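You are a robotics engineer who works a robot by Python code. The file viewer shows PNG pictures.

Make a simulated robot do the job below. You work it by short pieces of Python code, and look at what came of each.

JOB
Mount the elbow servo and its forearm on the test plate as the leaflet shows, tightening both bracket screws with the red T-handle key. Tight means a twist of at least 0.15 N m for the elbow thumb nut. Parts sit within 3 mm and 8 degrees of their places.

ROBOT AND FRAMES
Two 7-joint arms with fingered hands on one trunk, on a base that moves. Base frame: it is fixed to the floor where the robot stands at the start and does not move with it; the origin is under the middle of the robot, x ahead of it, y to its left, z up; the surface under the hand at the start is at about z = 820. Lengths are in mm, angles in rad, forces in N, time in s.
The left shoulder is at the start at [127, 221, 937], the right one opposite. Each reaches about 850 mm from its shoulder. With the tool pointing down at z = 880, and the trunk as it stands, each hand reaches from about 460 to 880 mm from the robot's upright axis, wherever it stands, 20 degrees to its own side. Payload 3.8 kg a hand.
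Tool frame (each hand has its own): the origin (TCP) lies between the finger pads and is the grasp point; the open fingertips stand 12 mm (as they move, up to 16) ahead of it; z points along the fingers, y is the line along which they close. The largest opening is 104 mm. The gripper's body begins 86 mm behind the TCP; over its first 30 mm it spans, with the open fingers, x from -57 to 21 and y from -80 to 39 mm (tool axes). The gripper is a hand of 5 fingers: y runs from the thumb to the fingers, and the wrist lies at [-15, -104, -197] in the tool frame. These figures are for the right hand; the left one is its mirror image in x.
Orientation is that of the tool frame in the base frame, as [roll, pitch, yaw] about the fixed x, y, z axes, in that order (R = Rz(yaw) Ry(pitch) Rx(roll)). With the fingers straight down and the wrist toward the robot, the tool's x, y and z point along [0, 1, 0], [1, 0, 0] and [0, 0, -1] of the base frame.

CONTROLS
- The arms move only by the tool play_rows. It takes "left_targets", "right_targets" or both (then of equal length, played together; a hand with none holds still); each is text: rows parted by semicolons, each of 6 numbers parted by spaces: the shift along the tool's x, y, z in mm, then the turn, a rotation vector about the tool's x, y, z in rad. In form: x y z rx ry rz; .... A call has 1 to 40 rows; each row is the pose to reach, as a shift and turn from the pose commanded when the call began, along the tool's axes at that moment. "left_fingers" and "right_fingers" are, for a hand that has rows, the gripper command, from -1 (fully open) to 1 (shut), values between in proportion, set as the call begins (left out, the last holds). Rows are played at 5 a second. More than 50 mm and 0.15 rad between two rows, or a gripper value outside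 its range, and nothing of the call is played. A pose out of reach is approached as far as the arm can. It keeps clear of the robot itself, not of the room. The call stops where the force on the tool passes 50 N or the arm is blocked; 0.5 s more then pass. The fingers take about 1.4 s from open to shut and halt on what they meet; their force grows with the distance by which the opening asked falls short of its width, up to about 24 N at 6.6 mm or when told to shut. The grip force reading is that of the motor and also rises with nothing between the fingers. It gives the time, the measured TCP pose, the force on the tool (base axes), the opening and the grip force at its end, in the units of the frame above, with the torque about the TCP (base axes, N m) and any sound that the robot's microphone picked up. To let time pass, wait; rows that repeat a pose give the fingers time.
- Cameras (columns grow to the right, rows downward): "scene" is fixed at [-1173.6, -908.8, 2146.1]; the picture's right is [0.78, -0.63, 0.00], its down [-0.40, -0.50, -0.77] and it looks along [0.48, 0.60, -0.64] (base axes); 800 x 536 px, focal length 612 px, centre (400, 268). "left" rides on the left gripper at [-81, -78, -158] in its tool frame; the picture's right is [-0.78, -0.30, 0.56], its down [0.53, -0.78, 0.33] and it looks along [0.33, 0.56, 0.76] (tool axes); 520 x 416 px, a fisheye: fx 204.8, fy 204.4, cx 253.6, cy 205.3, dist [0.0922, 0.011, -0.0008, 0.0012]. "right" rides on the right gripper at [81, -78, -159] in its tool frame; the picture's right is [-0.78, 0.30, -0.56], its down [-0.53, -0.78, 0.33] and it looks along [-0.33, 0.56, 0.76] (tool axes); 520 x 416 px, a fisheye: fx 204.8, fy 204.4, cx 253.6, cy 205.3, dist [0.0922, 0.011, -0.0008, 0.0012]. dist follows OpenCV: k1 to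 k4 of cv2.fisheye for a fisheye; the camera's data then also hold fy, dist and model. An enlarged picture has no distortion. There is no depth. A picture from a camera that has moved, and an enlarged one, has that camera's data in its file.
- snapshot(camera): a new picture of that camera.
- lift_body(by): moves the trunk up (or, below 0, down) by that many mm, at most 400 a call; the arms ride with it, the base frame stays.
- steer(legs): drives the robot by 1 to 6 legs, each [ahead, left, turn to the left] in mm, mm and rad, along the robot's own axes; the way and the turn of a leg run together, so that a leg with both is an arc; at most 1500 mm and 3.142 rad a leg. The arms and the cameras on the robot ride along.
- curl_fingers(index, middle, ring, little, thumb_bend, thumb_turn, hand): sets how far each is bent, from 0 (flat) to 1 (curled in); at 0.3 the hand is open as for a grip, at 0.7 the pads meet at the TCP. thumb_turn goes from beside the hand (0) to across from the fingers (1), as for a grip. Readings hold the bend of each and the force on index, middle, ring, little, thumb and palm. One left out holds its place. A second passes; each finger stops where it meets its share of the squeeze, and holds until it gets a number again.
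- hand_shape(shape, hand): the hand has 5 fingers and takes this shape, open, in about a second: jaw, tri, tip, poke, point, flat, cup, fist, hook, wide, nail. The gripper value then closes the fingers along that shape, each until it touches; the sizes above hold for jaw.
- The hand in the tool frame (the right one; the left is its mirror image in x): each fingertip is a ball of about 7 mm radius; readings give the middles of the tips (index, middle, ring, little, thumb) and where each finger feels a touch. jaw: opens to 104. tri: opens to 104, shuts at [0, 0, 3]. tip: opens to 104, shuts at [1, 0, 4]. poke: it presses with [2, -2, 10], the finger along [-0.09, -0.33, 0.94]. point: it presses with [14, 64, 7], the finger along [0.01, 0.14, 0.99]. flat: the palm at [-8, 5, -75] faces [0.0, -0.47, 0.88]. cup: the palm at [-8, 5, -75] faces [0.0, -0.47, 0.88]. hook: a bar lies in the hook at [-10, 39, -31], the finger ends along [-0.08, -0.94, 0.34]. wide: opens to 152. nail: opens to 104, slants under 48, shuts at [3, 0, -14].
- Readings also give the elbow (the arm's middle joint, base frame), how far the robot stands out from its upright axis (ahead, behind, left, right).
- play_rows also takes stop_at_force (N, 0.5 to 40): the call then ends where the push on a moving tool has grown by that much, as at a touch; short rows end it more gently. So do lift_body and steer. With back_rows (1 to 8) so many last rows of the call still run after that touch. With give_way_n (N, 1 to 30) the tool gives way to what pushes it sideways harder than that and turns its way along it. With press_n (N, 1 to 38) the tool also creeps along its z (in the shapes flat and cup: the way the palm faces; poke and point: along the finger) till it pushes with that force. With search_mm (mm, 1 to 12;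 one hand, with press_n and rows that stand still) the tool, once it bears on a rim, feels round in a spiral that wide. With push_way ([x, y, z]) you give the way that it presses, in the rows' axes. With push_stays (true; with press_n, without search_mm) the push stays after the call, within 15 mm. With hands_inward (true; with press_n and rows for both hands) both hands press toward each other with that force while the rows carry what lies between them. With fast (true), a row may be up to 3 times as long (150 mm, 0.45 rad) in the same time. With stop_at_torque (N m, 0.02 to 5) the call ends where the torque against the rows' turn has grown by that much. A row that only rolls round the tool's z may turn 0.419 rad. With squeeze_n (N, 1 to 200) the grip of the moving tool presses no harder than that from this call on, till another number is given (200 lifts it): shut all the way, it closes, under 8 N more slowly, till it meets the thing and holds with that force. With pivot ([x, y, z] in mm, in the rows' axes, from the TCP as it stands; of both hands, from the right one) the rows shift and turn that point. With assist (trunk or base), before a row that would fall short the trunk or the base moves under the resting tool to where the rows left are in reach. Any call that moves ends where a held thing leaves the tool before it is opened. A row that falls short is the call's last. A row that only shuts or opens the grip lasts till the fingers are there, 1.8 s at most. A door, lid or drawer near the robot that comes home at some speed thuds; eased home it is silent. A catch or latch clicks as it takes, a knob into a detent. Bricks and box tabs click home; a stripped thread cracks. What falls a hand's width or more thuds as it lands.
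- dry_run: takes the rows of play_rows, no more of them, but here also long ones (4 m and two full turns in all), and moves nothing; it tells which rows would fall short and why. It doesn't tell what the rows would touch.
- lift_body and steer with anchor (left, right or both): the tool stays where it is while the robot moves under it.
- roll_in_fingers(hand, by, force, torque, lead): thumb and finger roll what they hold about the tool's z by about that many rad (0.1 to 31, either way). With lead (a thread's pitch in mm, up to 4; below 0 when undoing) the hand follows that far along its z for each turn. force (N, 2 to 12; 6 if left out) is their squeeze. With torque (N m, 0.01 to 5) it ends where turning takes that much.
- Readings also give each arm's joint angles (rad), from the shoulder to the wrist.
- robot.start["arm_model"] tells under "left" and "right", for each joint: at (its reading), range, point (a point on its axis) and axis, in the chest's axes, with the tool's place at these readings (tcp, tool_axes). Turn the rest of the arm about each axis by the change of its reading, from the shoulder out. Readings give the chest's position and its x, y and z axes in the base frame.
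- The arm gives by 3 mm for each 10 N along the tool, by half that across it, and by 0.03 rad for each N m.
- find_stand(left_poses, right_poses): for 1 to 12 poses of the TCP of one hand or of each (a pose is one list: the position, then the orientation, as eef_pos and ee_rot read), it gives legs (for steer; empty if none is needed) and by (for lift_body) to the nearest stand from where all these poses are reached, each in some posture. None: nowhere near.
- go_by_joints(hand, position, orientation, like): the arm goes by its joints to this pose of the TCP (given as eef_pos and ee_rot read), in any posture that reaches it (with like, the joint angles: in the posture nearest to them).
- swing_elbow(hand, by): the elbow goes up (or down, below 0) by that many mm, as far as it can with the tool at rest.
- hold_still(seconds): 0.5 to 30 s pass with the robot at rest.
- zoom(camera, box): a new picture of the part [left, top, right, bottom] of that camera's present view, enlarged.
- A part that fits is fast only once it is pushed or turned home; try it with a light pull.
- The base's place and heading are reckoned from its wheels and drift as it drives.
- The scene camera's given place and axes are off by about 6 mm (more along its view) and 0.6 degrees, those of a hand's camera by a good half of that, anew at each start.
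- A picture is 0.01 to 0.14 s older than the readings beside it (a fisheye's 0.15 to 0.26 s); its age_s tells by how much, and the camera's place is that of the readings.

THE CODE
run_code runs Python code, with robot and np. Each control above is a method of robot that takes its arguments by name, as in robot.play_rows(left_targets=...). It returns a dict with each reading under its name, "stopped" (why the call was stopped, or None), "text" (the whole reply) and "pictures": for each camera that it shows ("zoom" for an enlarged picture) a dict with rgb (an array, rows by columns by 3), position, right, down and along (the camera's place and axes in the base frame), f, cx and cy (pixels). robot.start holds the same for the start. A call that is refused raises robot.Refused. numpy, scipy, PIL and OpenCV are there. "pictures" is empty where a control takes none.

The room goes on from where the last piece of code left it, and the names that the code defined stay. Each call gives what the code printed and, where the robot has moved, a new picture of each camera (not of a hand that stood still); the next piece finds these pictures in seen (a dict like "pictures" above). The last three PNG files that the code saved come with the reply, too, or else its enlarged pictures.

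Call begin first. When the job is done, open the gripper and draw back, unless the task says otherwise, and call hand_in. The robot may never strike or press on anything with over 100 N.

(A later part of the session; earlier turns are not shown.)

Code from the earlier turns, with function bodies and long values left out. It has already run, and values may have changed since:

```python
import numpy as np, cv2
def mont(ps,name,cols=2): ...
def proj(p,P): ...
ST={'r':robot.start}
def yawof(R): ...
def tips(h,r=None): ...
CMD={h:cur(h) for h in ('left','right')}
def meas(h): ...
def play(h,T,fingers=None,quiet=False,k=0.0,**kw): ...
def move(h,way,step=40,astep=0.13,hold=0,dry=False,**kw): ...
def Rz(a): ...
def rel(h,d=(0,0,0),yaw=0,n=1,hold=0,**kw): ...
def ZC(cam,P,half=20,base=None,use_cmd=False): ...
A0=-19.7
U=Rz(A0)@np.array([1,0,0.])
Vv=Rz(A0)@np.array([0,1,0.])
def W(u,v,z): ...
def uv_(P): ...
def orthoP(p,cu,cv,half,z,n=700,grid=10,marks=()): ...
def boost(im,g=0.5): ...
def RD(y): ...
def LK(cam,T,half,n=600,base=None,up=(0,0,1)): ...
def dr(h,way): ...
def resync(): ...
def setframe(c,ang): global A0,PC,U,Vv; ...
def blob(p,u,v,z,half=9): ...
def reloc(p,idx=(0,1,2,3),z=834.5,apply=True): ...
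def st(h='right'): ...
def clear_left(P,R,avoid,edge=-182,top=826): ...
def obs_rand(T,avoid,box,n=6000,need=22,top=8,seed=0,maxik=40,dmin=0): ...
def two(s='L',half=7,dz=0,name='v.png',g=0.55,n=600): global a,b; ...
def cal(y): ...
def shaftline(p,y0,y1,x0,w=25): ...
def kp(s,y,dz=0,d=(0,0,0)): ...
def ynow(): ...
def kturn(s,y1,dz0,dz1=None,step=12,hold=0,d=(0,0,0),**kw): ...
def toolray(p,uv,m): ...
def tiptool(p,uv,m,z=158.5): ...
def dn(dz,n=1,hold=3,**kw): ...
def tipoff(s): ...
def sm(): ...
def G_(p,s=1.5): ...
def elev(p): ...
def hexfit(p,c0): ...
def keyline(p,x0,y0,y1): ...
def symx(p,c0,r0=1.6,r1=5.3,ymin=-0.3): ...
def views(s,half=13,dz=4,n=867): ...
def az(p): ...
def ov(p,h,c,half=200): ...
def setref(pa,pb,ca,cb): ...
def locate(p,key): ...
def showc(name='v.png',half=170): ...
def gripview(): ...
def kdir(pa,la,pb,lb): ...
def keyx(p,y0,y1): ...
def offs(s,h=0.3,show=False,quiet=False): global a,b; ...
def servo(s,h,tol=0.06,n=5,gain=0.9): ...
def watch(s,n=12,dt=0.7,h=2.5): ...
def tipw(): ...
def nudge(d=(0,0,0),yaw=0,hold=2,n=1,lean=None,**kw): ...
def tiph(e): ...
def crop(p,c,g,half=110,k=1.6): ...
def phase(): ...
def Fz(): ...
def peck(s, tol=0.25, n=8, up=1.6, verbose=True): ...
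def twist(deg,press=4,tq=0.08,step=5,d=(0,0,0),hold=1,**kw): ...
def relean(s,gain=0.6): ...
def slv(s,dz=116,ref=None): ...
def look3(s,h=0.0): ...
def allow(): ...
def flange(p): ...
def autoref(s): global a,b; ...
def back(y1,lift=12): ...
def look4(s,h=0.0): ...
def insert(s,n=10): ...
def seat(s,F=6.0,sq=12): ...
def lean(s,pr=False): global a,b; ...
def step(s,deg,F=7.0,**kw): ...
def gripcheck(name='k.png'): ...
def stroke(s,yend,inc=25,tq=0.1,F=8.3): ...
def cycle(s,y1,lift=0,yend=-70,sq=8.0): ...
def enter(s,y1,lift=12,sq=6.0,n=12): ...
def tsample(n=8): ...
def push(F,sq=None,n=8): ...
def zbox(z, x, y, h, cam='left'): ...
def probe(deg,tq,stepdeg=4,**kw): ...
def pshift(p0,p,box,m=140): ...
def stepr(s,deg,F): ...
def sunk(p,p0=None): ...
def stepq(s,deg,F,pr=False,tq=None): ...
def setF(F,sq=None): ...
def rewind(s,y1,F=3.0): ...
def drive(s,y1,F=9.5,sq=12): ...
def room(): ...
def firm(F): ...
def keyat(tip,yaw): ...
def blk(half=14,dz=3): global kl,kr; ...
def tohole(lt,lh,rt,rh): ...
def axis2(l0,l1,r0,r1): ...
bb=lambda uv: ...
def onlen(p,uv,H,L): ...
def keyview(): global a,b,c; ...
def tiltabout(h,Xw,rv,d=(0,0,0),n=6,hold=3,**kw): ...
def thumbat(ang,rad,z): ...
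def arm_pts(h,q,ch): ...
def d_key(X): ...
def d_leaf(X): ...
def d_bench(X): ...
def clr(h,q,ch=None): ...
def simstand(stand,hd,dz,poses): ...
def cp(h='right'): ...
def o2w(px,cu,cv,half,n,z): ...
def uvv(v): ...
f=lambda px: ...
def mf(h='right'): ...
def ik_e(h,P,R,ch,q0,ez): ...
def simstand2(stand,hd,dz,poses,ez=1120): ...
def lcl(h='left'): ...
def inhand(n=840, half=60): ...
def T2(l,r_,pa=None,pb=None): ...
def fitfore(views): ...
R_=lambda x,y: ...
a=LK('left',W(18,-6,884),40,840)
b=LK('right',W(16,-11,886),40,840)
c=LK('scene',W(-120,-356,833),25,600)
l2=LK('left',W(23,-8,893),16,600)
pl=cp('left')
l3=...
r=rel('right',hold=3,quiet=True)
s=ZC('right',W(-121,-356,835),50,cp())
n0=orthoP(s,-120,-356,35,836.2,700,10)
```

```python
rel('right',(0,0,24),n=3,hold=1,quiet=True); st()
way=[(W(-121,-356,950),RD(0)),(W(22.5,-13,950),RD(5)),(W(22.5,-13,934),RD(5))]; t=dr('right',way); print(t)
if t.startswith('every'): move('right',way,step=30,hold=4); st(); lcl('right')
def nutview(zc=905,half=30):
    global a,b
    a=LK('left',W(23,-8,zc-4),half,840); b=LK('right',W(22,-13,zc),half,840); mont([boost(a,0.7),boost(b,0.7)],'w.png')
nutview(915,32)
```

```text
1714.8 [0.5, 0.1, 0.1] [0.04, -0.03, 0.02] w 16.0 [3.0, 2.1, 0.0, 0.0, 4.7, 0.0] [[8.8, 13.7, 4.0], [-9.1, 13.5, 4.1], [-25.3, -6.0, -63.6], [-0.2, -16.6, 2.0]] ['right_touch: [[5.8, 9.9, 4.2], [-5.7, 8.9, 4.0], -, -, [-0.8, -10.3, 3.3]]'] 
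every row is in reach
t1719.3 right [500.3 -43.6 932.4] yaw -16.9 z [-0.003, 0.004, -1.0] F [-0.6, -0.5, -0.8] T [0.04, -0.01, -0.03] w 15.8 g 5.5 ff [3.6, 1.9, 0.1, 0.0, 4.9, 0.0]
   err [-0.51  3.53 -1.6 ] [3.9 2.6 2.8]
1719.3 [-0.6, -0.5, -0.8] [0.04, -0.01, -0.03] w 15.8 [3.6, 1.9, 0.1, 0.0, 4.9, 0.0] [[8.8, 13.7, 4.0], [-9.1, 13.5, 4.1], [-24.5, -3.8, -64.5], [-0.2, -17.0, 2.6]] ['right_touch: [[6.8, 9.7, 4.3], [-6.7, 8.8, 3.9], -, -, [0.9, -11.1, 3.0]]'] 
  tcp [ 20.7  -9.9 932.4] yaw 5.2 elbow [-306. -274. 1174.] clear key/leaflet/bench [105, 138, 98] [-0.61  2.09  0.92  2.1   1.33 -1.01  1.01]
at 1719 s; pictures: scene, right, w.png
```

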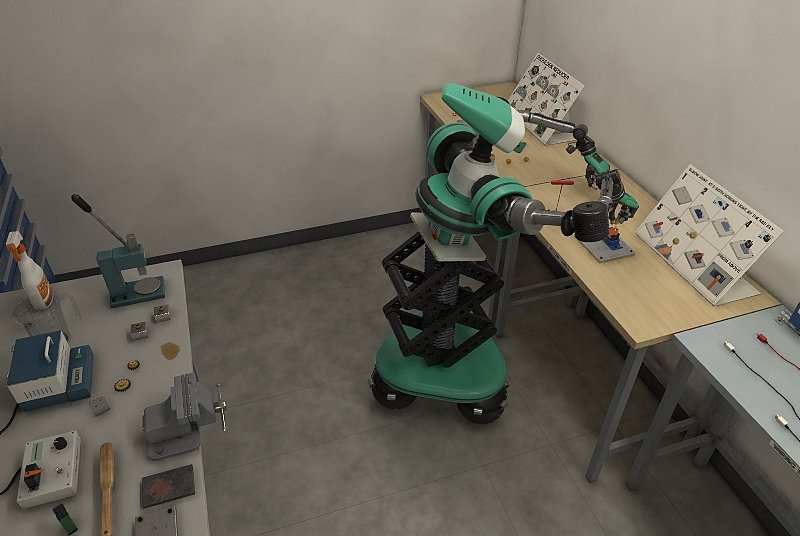

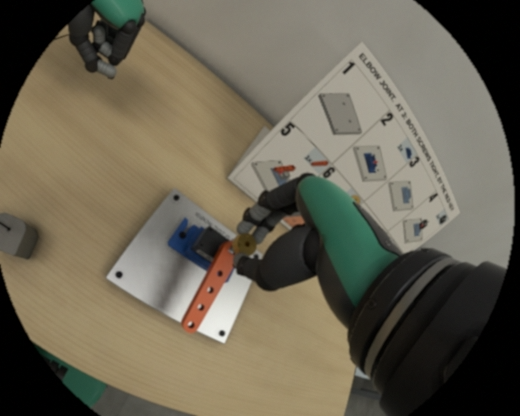

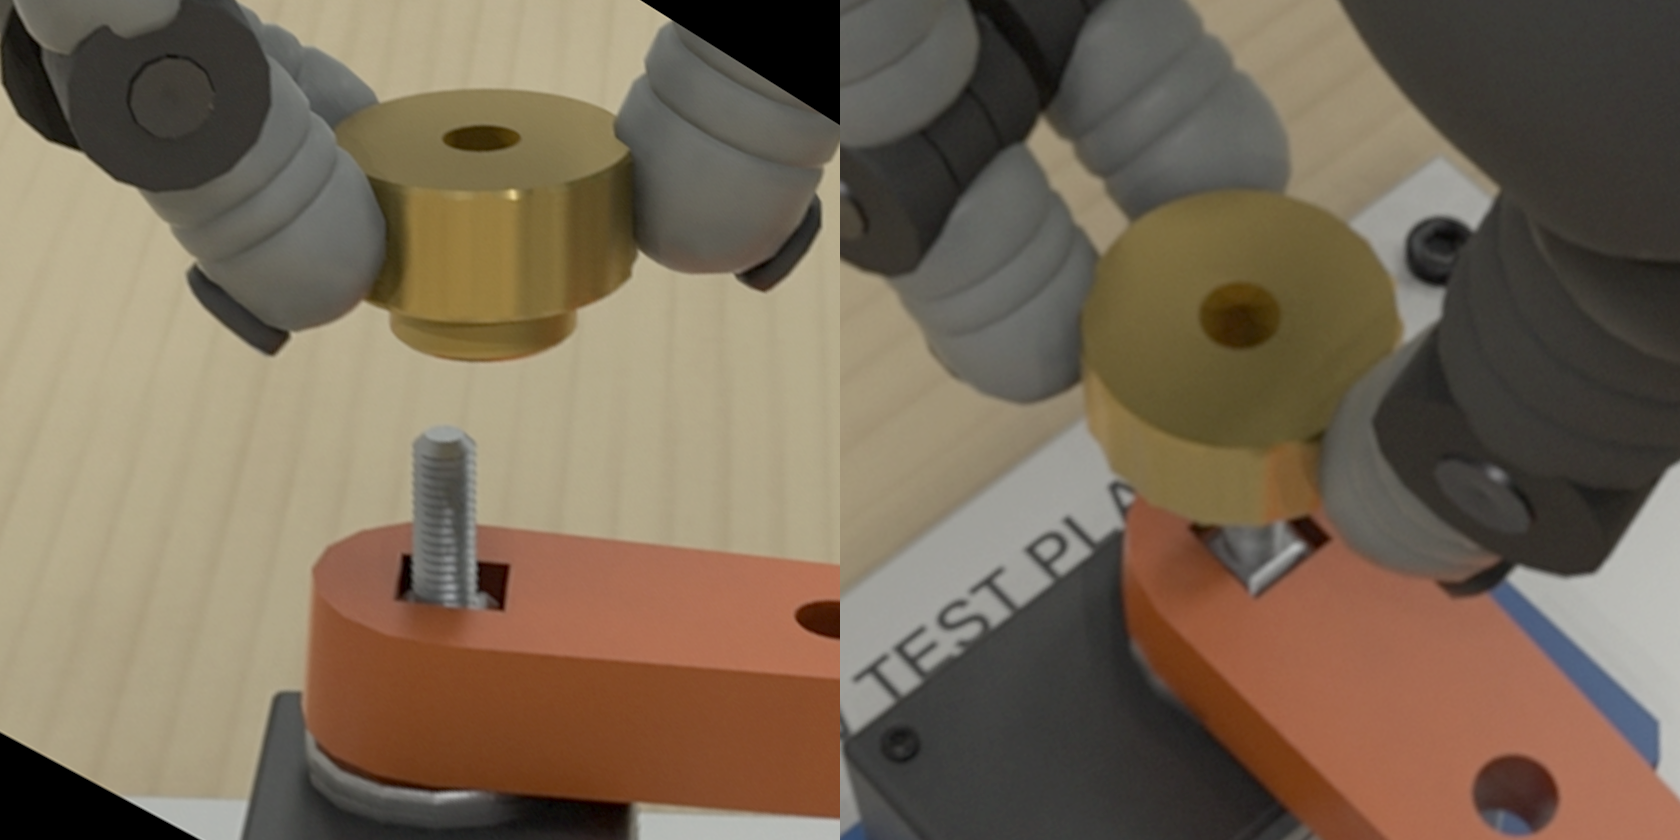

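```python
rel('right',U*3.25-Vv*4.4+np.array([0,0,-8]),n=3,hold=5); st(); nutview(908,25)
```

```text
t1721.0 right [501.3 -50.7 924.6] yaw -16.9 z [-0.003, 0.004, -1.0] F [0.2, 0.4, -1.3] T [0.0, 0.02, 0.0] w 15.8 g 5.0 ff [3.6, 1.8, 0.0, 0.0, 5.0, 0.1]
   err [-0.71  0.67 -0.92] [2.7 1.8 2. ]
1721.0 [0.2, 0.4, -1.3] [0.0, 0.02, 0.0] w 15.8 [3.6, 1.8, 0.0, 0.0, 5.0, 0.1] [[8.8, 13.7, 4.0], [-9.1, 13.5, 4.1], [-24.5, -3.8, -64.5], [-0.2, -17.0, 2.6]] ['right_touch: [[7.8, 10.0, 3.6], [-5.7, 8.5, 3.9], -, -, [1.5, -10.7, 3.3]]']
at 1721 s; pictures: scene, right, w.png
```

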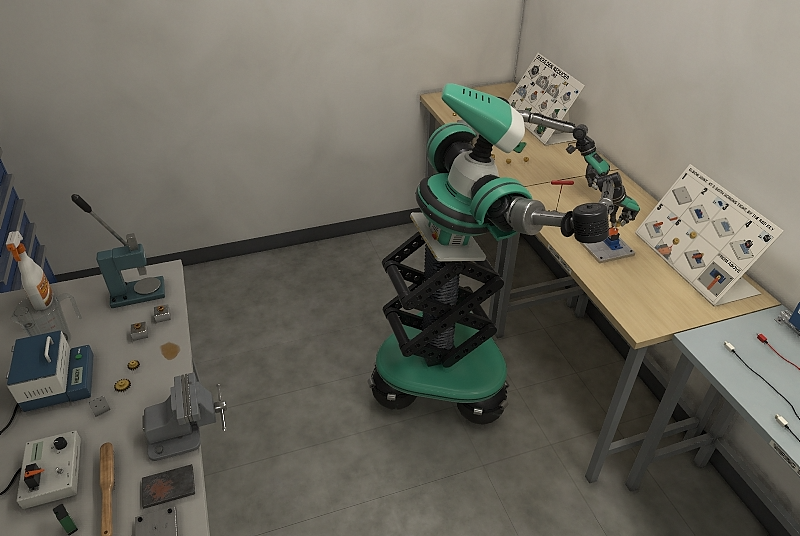

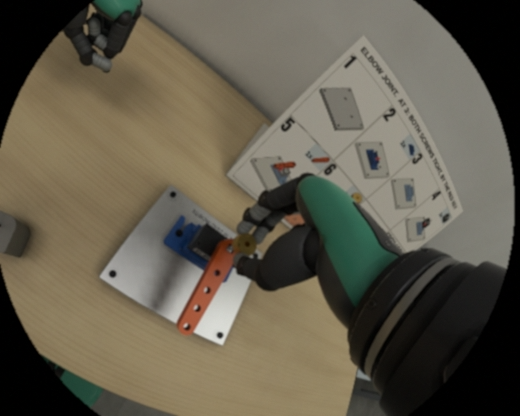

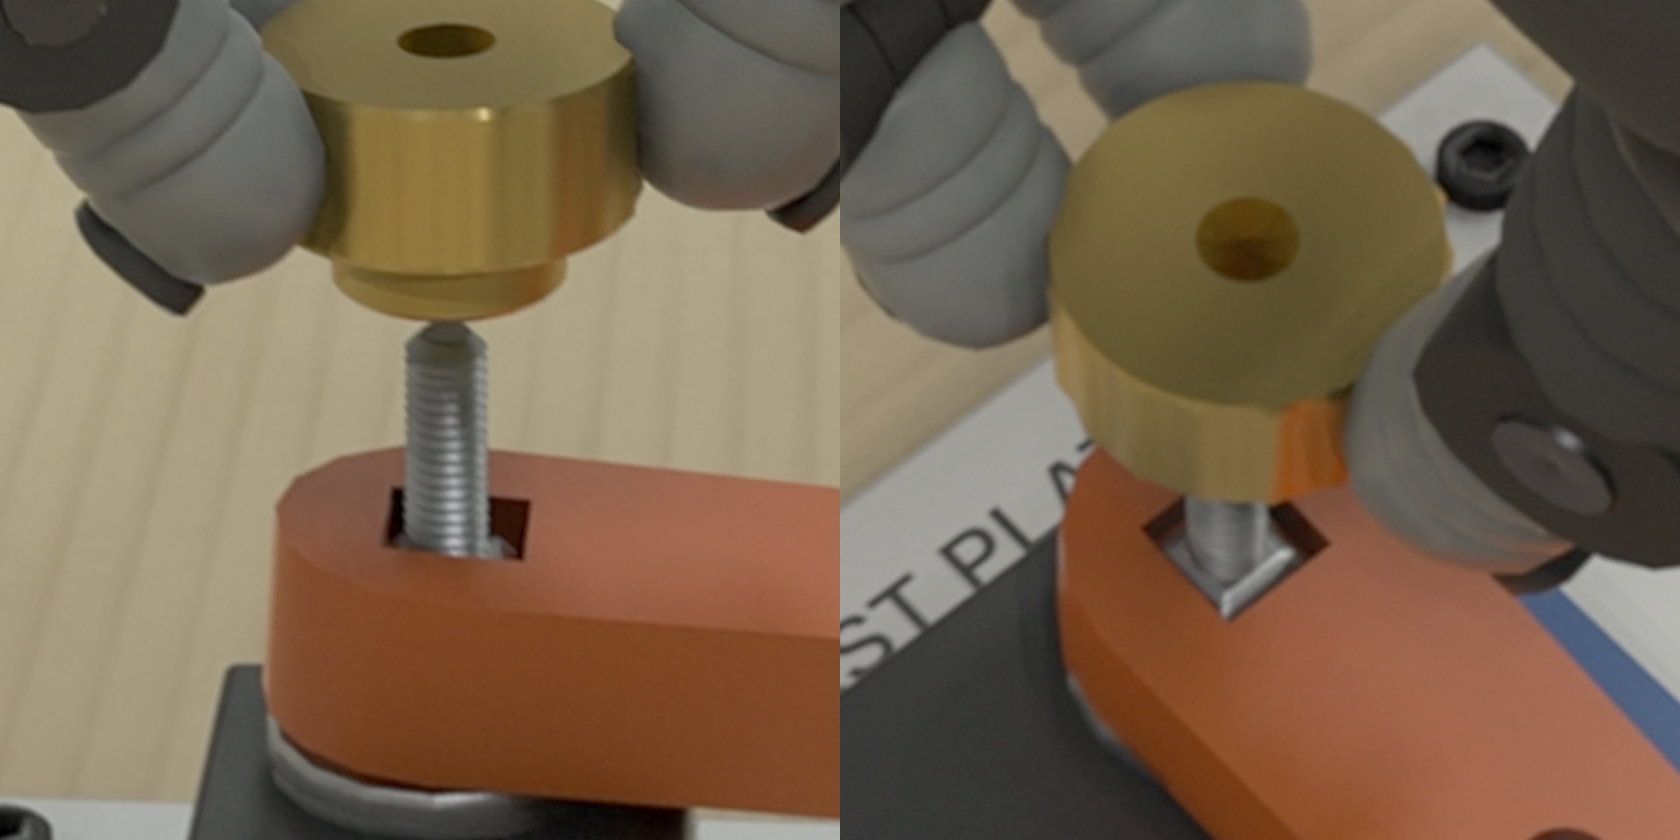

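```python
rel('right',Vv*2.0+np.array([0,0,-1]),n=1,hold=5); st(); nutview(908,25)
```

```text
t1722.3 right [500.9 -49.4 924.5] yaw -16.9 z [-0.003, 0.004, -1.0] F [0.0, -0.8, -0.1] T [0.0, 0.01, -0.02] w 15.8 g 5.2 ff [3.6, 1.8, 0.1, 0.1, 5.0, 0.0]
   err [-1.86  0.11 -0.02] [2.7 1.8 2. ]
1722.3 [0.0, -0.8, -0.1] [0.0, 0.01, -0.02] w 15.8 [3.6, 1.8, 0.1, 0.1, 5.0, 0.0] [[8.8, 13.7, 4.0], [-9.1, 13.5, 4.1], [-24.5, -3.8, -64.5], [-0.2, -17.0, 2.6]] ['right_touch: [[7.3, 10.3, 4.0], [-6.4, 8.8, 4.0], -, -, [1.0, -11.0, 2.9]]']
at 1722 s; pictures: scene, w.png
```

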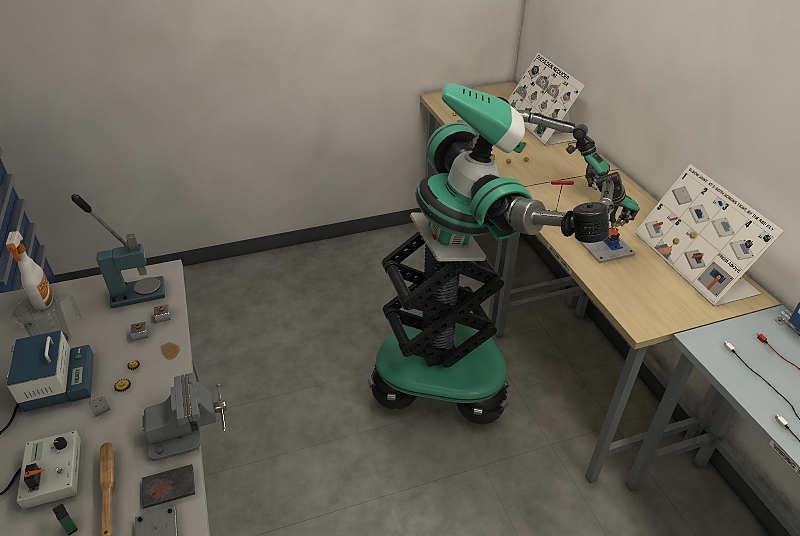

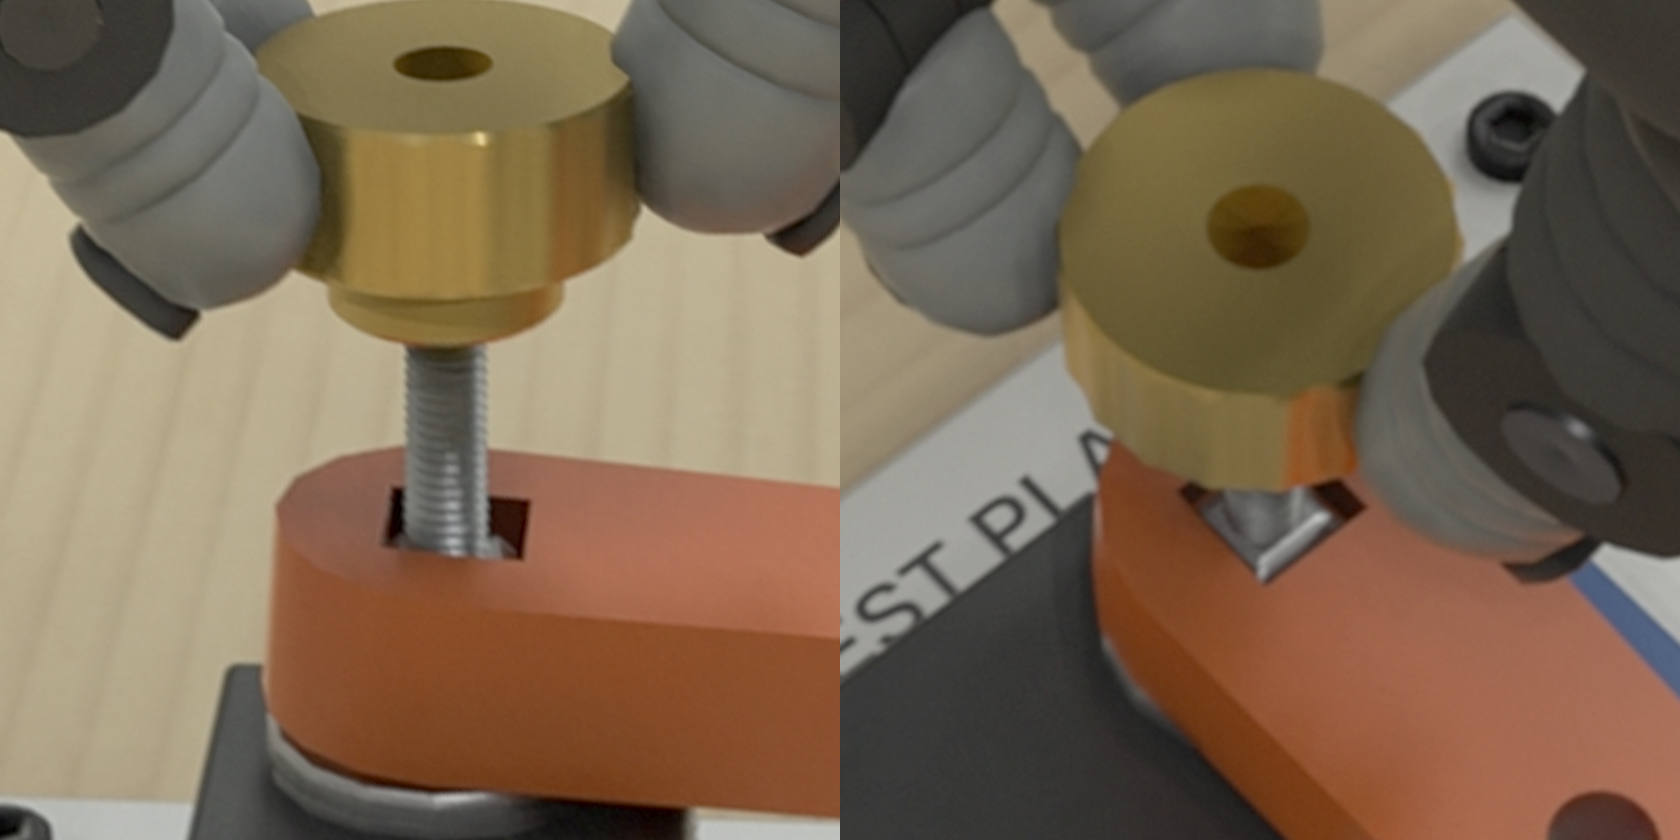

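```python
for i in range(8):
    r=rel('right',(0,0,-1.2),hold=2,quiet=True); print(meas('right')[0][2].round(1),mf(),r['right_wrist_torque'],r['right_finger forces'],r.get('heard'))
    if mf()[2]>1.0 or r.get('heard'): break
nutview(904,25)
```

```text
922.5 [-0.03, -0.18, -0.07] [0.0, 0.03, -0.01] [3.6, 1.9, 0.0, 0.1, 5.0, 0.0] None
921.4 [0.09, 0.34, -0.18] [-0.02, -0.02, 0.02] [3.6, 1.8, 0.1, 0.0, 5.0, 0.0] None
920.2 [0.31, 0.03, -0.92] [0.05, -0.02, -0.01] [3.6, 1.8, 0.1, 0.1, 5.0, 0.0] None
919.1 [-0.27, 0.23, -0.38] [0.02, 0.04, 0.02] [3.6, 1.9, 0.1, 0.0, 4.9, 0.0] None
917.6 [-0.64, -0.01, -0.44] [0.04, -0.05, -0.02] [3.3, 2.0, 0.0, 0.1, 4.7, 0.1] None
916.1 [0.12, 0.01, -0.21] [0.04, -0.02, -0.04] [3.3, 2.2, 0.1, 0.0, 5.0, 0.1] None
914.7 [0.03, -0.01, -0.75] [-0.01, 0.02, 0.01] [3.2, 2.0, 0.0, 0.0, 4.8, 0.0] None
913.3 [0.04, 0.43, -0.52] [-0.01, 0.0, 0.01] [3.2, 1.8, 0.0, 0.1, 4.8, 0.0] None
at 1728 s; pictures: scene, right, w.png
```

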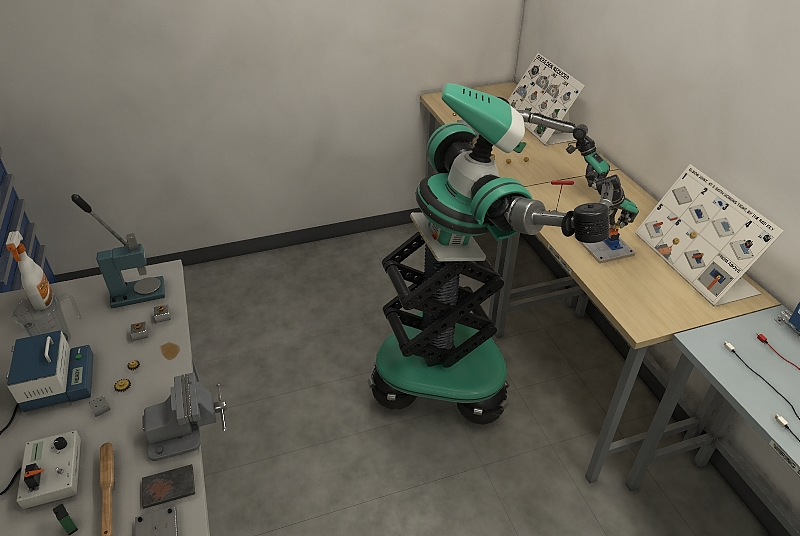

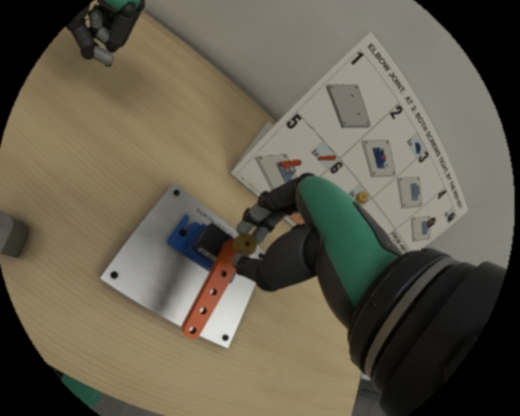

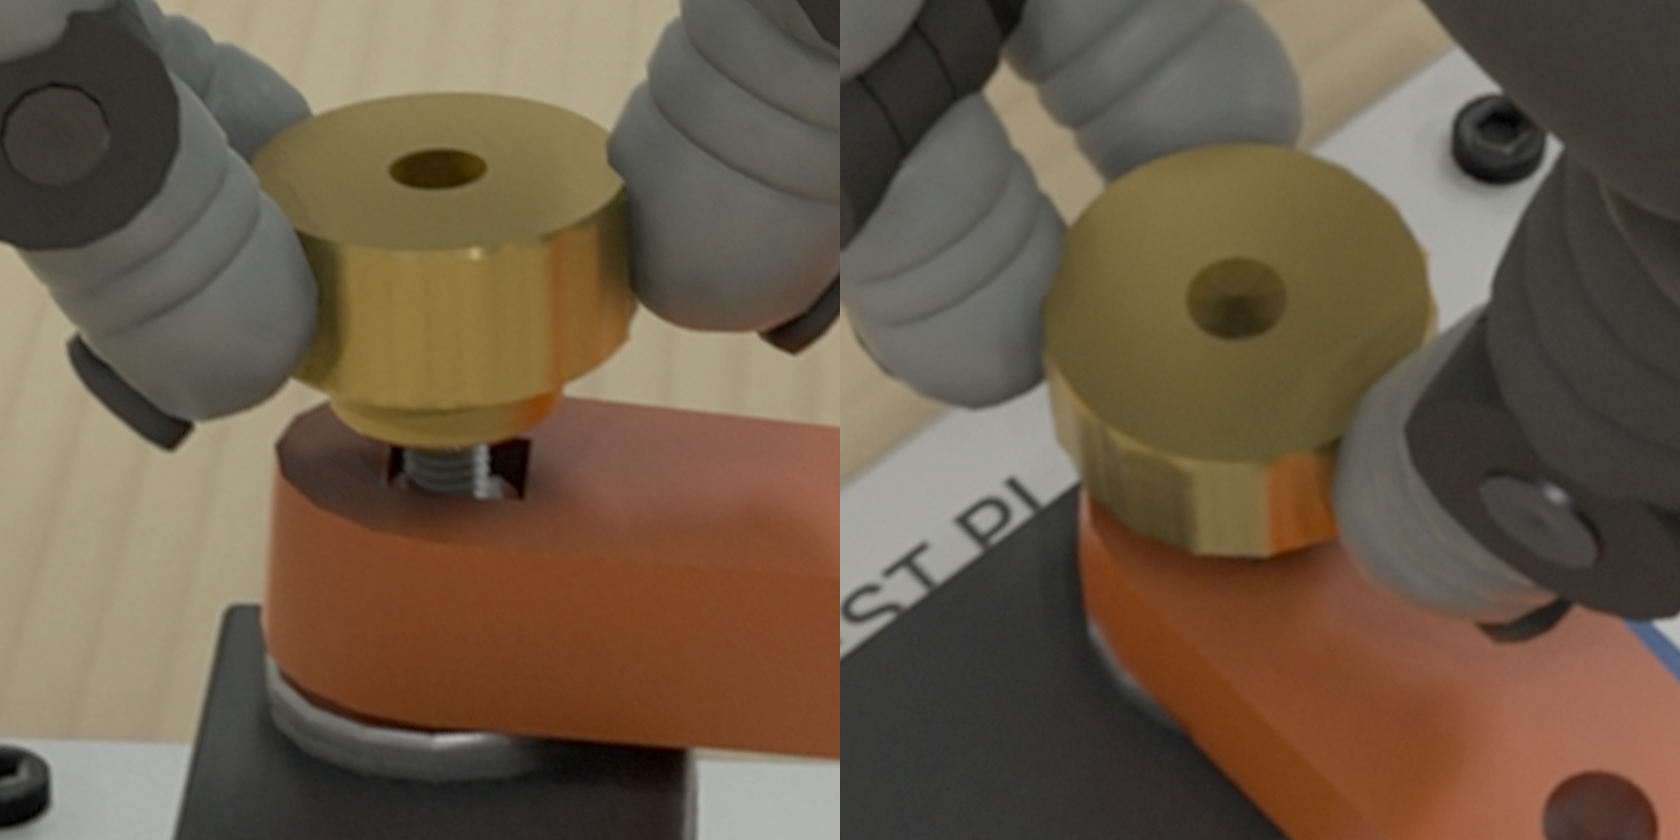

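```python
for i in range(8):
    r=rel('right',(0,0,-0.8),hold=2,quiet=True); print(meas('right')[0][2].round(1),mf(),r['right_wrist_torque'],r['right_finger forces'],r.get('heard'))
    if mf()[2]>1.2 or r.get('heard'): break
nutview(904,25); print([l for l in r['text'].split('\n') if 'allow' in l])
```

```text
914.3 [-0.53, -0.27, -0.78] [0.02, 0.05, 0.02] [3.1, 1.7, 0.1, 0.1, 4.8, 0.0] None
911.8 [-0.07, -1.34, -0.27] [0.01, -0.04, -0.01] [3.0, 1.9, 0.0, 0.0, 4.8, 0.0] None
911.5 [-0.51, 0.36, 0.27] [0.0, -0.05, 0.0] [3.1, 1.8, 0.1, 0.1, 5.1, 0.1] None
911.5 [-0.9, -0.38, 0.16] [-0.01, -0.04, -0.02] [3.2, 1.7, 0.1, 0.0, 5.0, 0.1] None
911.0 [0.27, -0.51, 2.39] [-0.03, 0.0, -0.05] [5.0, 3.3, 0.0, 0.1, 6.4, 0.0] None
["right joints allow a turn about the tool's z of: [1.571, -2.443]"]
at 1732 s; pictures: scene, right, w.png
```

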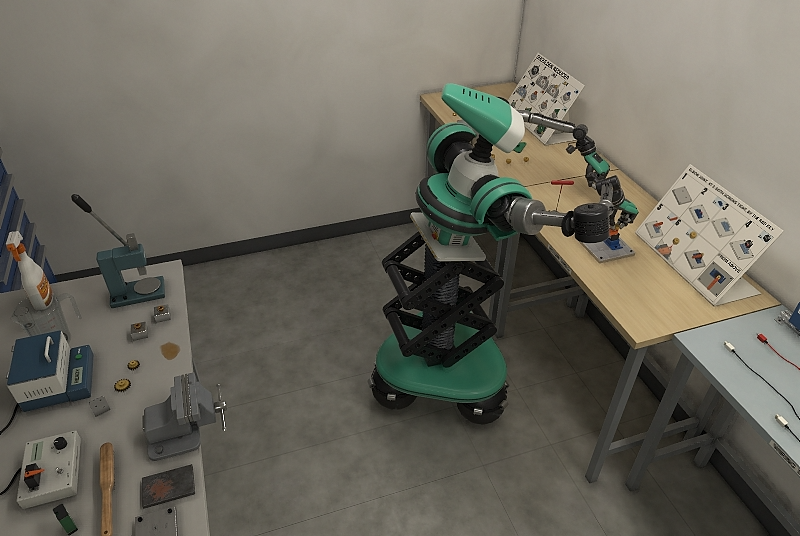

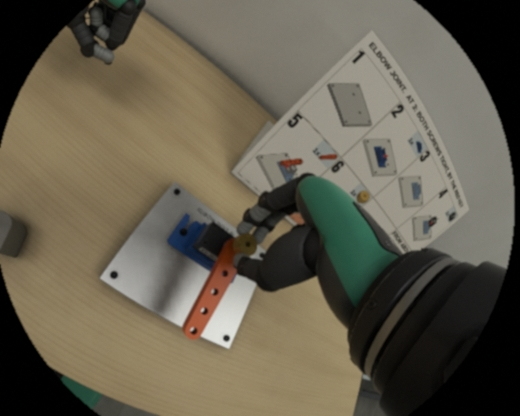

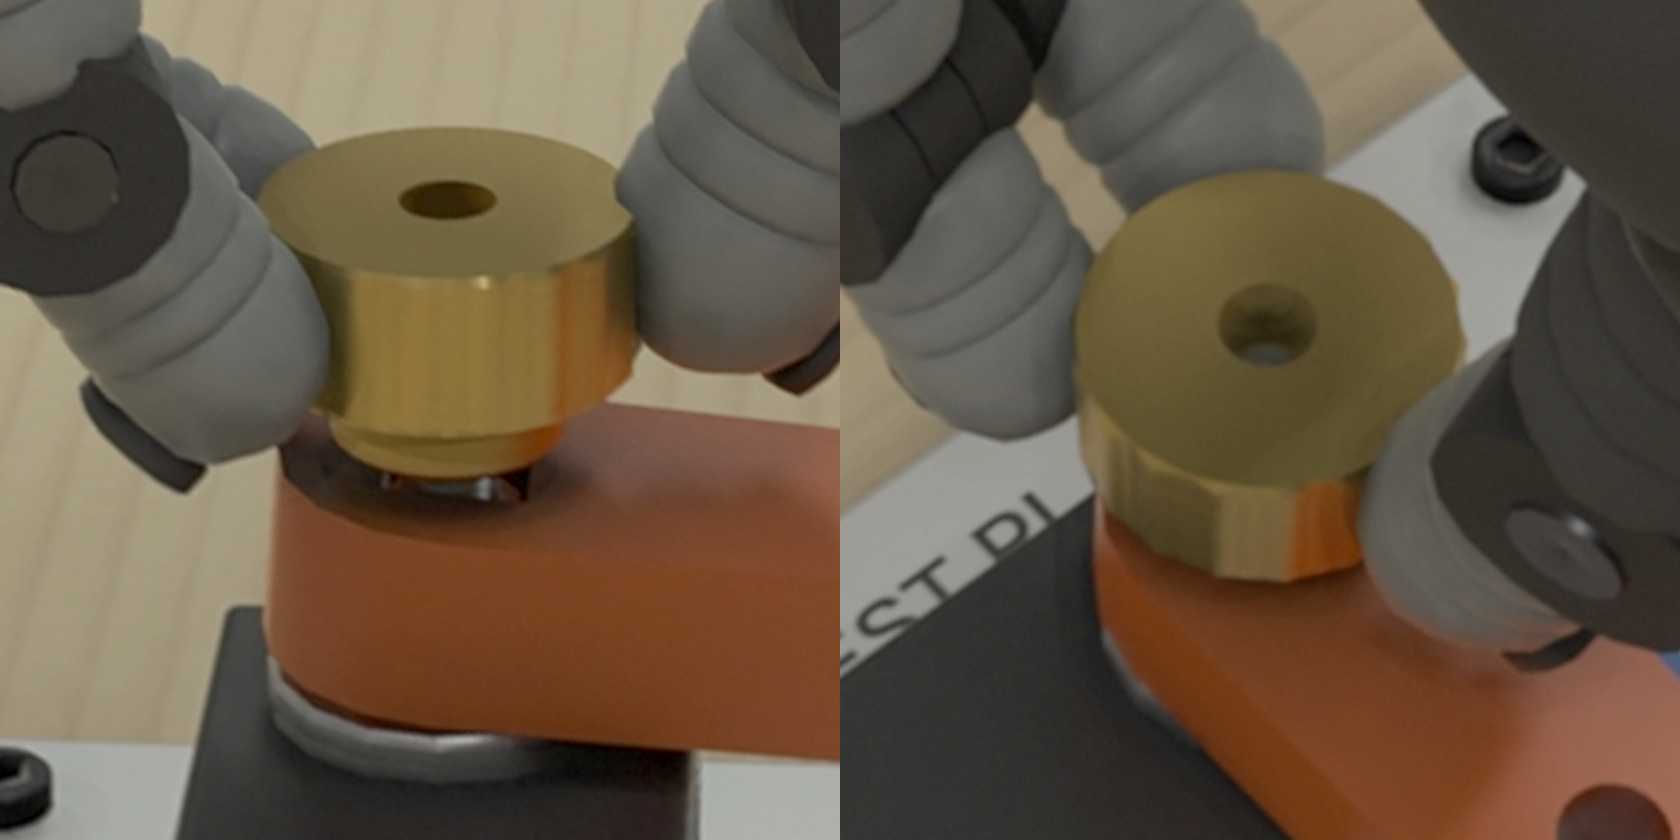

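```python
def gauge(p=None):
    p=p or LK('left',W(23,-8,900),25,840); im=p['rgb'].astype(float); g=cv2.GaussianBlur(im.sum(2),(0,0),2)
    # nut's hole: dark blob in the upper middle; the disc's front edge as a fixed mark
    sub=g[80:330,380:520]; m=sub<(np.median(sub)*0.6); ys,xs=np.nonzero(m)
    col=g[640:800,430:470].mean(1); e=640+np.argmin(np.diff(col)[60:])+60
    out=(xs.mean()+380,ys.mean()+80,e); print('hole %.1f %.1f disc edge %d -> height %.2f'%(*out,(e-out[1])/15.2)); return p
g0=gauge()
r=rel('right',yaw=-65,n=10,hold=2,stop_at_torque=0.12); st(); print(mf()); g1=gauge(); lcl('right')
mont([boost(g0,0.7),boost(g1,0.7)],'w.png')
```

```text
hole 446.7 200.2 disc edge 744 -> height 35.77
t1734.4 right [501.8 -47.7 910.7] yaw -82.1 z [0.001, 0.001, -1.0] F [0.5, 3.4, 1.0] T [0.01, 0.01, 0.03] w 15.0 g 7.1 ff [4.6, 2.2, 0.0, 0.1, 7.5, 0.1]
   err [-0.96  1.81 -0.22] [-0.5 -0.2 -0.5]
1734.4 [0.5, 3.4, 1.0] [0.01, 0.01, 0.03] w 15.0 [4.6, 2.2, 0.0, 0.1, 7.5, 0.1] [[9.8, 13.2, 4.0], [-7.7, 13.2, 4.4], [-24.6, -3.7, -64.7], [-0.7, -18.2, 3.1]] ['right_touch: [[6.7, 9.6, 4.1], [-6.2, 7.4, 3.4], -, -, [0.1, -12.2, 2.4]]'] 
[-0.33, 1.56, 2.08]
hole 466.3 152.4 disc edge 740 -> height 38.66
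  tcp [ 23.6 -13.2 910.7] yaw -60.0 elbow [-224. -186. 1206.] clear key/leaflet/bench [92, 132, 76] [-0.76  2.5   0.97  1.89  1.41 -1.59  2.17]
at 1734 s; pictures: scene, right, w.png
```

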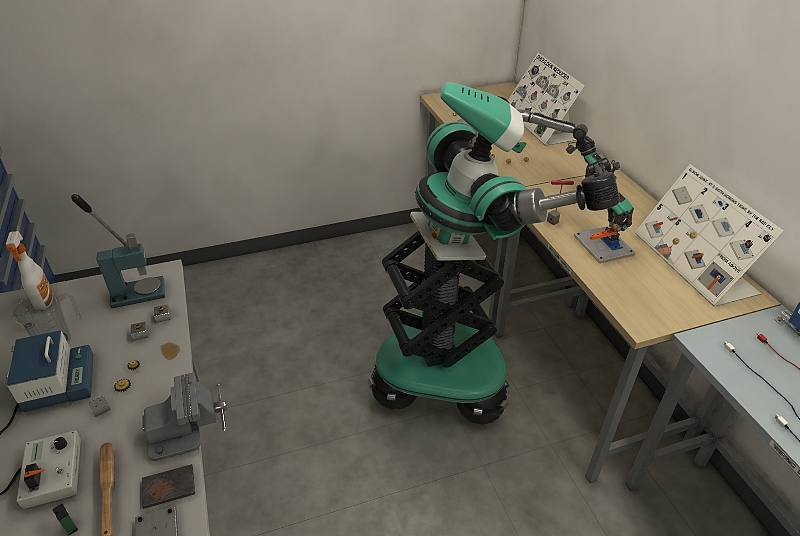

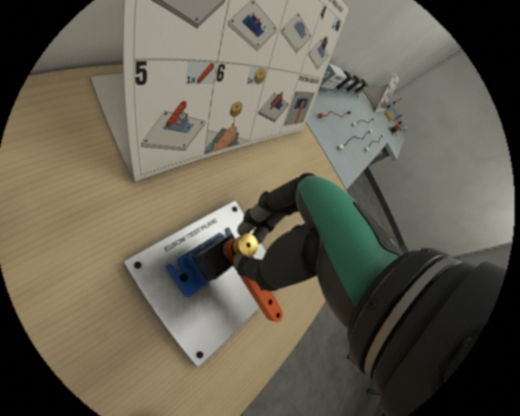

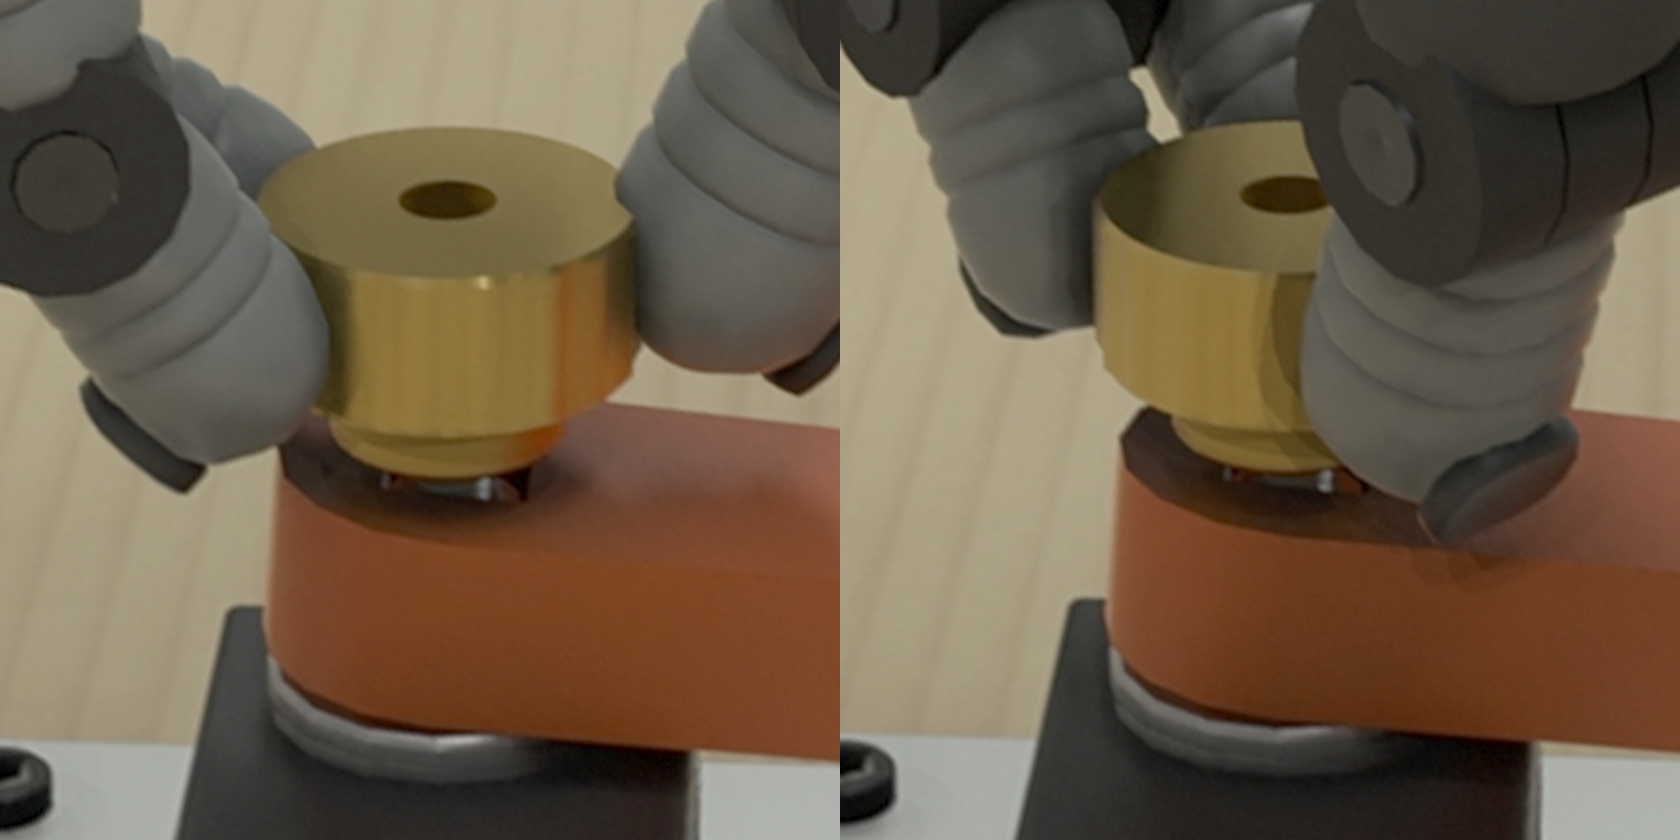

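```python
CN=CMD['right'][0].copy(); CN[2]=911.2; TURN={'deg':65.}
def cyaw(): return yawof(CMD['right'][1])-A0
def gauge(p=None):
    p=p or LK('left',W(23,-8,900),25,840); g=cv2.GaussianBlur(p['rgb'].astype(float).sum(2),(0,0),1.5)
    sub=g[150:270,385:510]; m=sub<(np.percentile(sub,80)*0.62); ys,xs=np.nonzero(m)
    col=g[700:830,430:470].mean(1); e=700+45+np.argmin(np.diff(col)[60:])+15
    print('   hole %.1f %.1f (n %d) disc edge %d -> height %.2f'%(xs.mean()+385,ys.mean()+150,len(xs),e,(e-ys.mean()-150)/15.2)); return p
def nstroke(y0=85,y1=-30,sq=7,tq=0.1,n=12,look_=False):
    z=CN[2]-(TURN['deg']-65)*0.8/360; C=np.array([CN[0],CN[1],z])
    rel('right',hold=3,fingers=0.28,quiet=True)
    move('right',(C,RD(y0)),astep=0.14,hold=1,quiet=True,k=0)
    rel('right',hold=5,fingers=0.85,squeeze_n=sq,quiet=True); ff=ST['r']['right_finger forces']
    ya=yawof(meas('right')[1])
    P0,R0=CMD['right']; T=[(P0-np.array([0,0,(y0-y1)*0.8/360*i/n]),Rz(-(y0-y1)*i/n)@R0) for i in range(1,n+1)]
    r=play('right',T+[T[-1]]*2,quiet=True,stop_at_torque=tq)
    dy=(ya-yawof(meas('right')[1]))%360; TURN['deg']+=dy
    print('t',r['time_s'],'turned %.0f total %.0f'%(dy,TURN['deg']),'F',mf(),'T',r['right_wrist_torque'],ff,r['right_finger forces'],r.get('heard') or '',r.get('stopped') or '')
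    return r
gauge(g0)
for i in range(2):
    r=nstroke(); g1=gauge()
    if r.get('stopped'): break
lcl('right'); mont([boost(g0,0.7),boost(g1,0.7)],'w.png')
```

```text
hole 446.8 200.2 (n 3007) disc edge 781 -> height 38.21
t 1745.5 turned 115 total 180 F [-1.42, -0.09, -0.06] T [0.01, 0.01, 0.0] [3.7, 2.6, 0.0, 0.0, 6.2, 0.0] [3.9, 1.9, 0.1, 0.1, 5.6, 0.0] pop 
   hole 420.8 188.9 (n 2335) disc edge 760 -> height 37.57
t 1756.8 turned 115 total 295 F [-0.35, 0.65, 0.49] T [0.05, 0.02, 0.02] [2.9, 2.0, 0.1, 0.1, 4.2, 0.0] [3.6, 2.6, 0.0, 0.1, 6.2, 0.0]  
   hole 450.3 196.3 (n 2721) disc edge 768 -> height 37.61
  tcp [ 23.4 -15.2 909.3] yaw -30.0 elbow [-266. -216. 1224.] clear key/leaflet/bench [87, 129, 75] [-0.57  2.38  0.78  2.06  1.29 -1.23  1.77]
at 1757 s; pictures: scene, right, w.png
```

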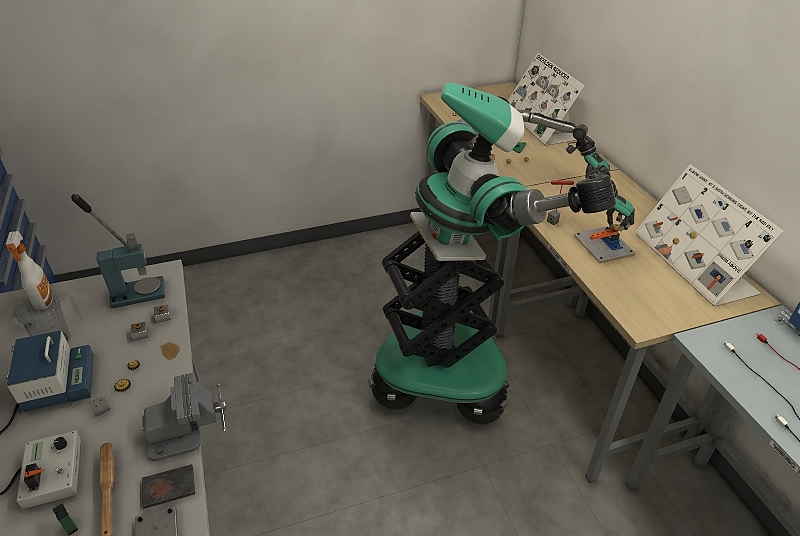

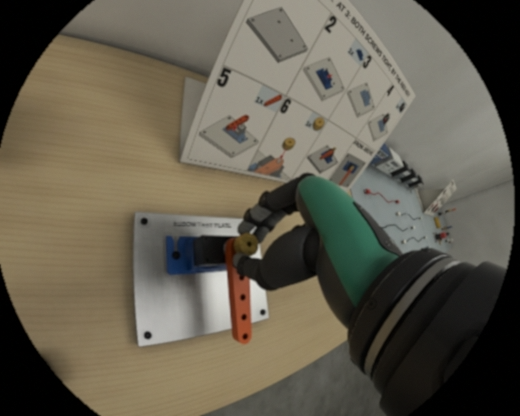

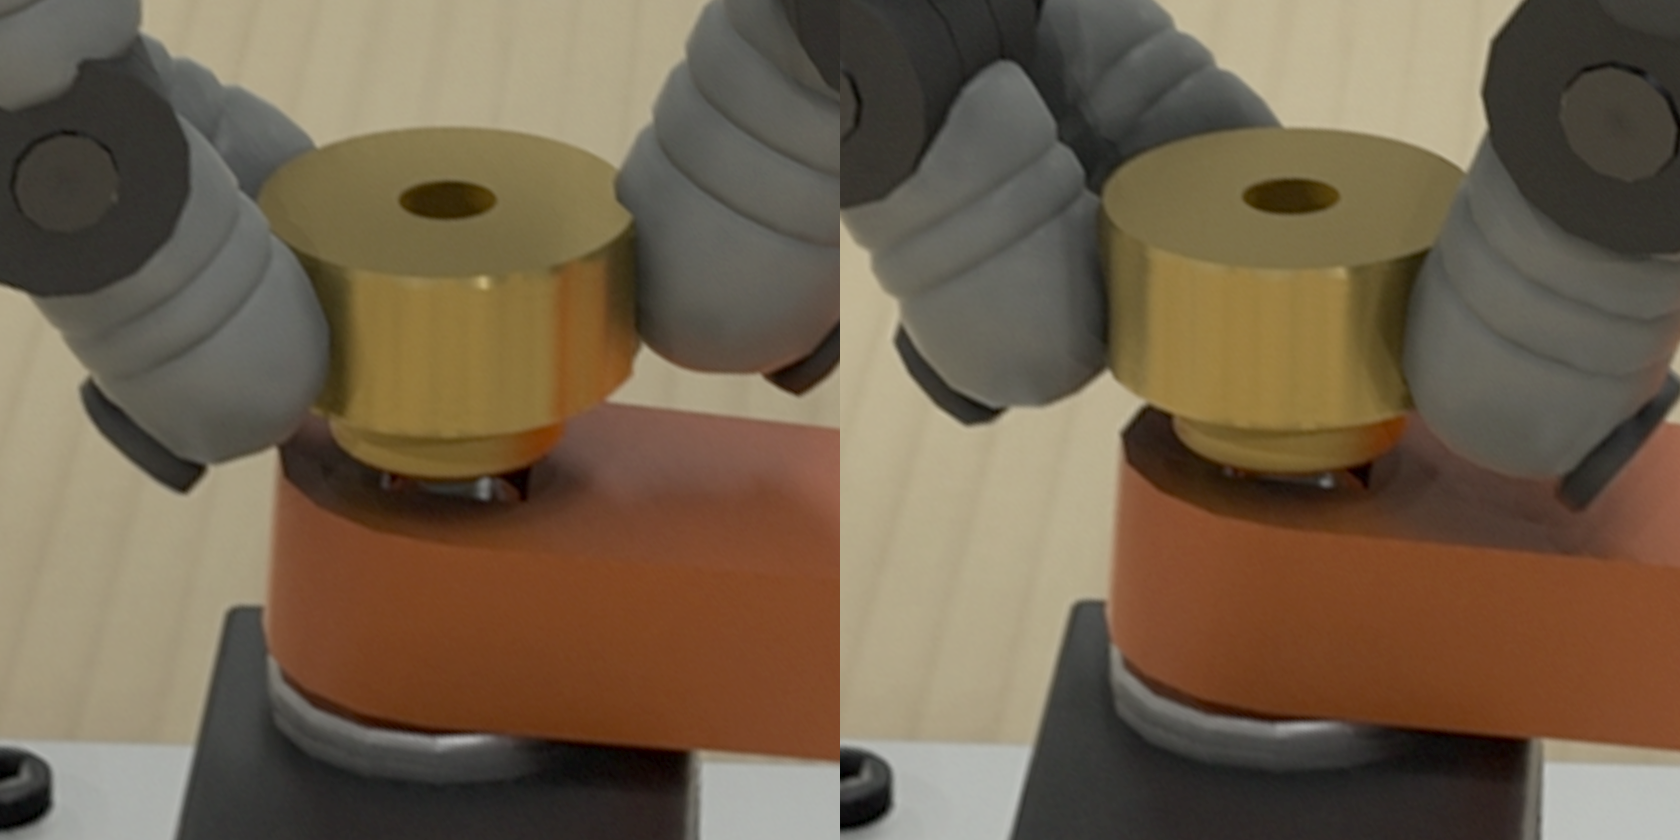

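```python
h0=LK('left',W(23,10,868),45,840)
rel('right',hold=4,fingers=0.2); st()
h1=LK('left',W(23,10,868),45,840); mont([boost(h0,0.55),boost(h1,0.55)],'w.png')
```

```text
t1758.9 right [499.8 -49.6 908.3] yaw -51.9 z [-0.006, -0.002, -1.0] F [0.2, -0.9, -0.9] T [-0.03, 0.0, -0.01] w 40.7 g 0.0 ff [0.1, 0.1, 0.0, 0.0, 0.0, 0.0]
   err [-2.96 -0.09 -2.39] [-2.4  5.7  3.7]
1758.9 [0.2, -0.9, -0.9] [-0.03, 0.0, -0.01] w 40.7 [0.1, 0.1, 0.0, 0.0, 0.0, 0.0] [[9.0, 28.0, 3.8], [-8.7, 27.9, 4.0], [-25.5, -6.9, -55.0], [0.9, -29.0, 2.7]] []
at 1759 s; pictures: scene, right, w.png
```

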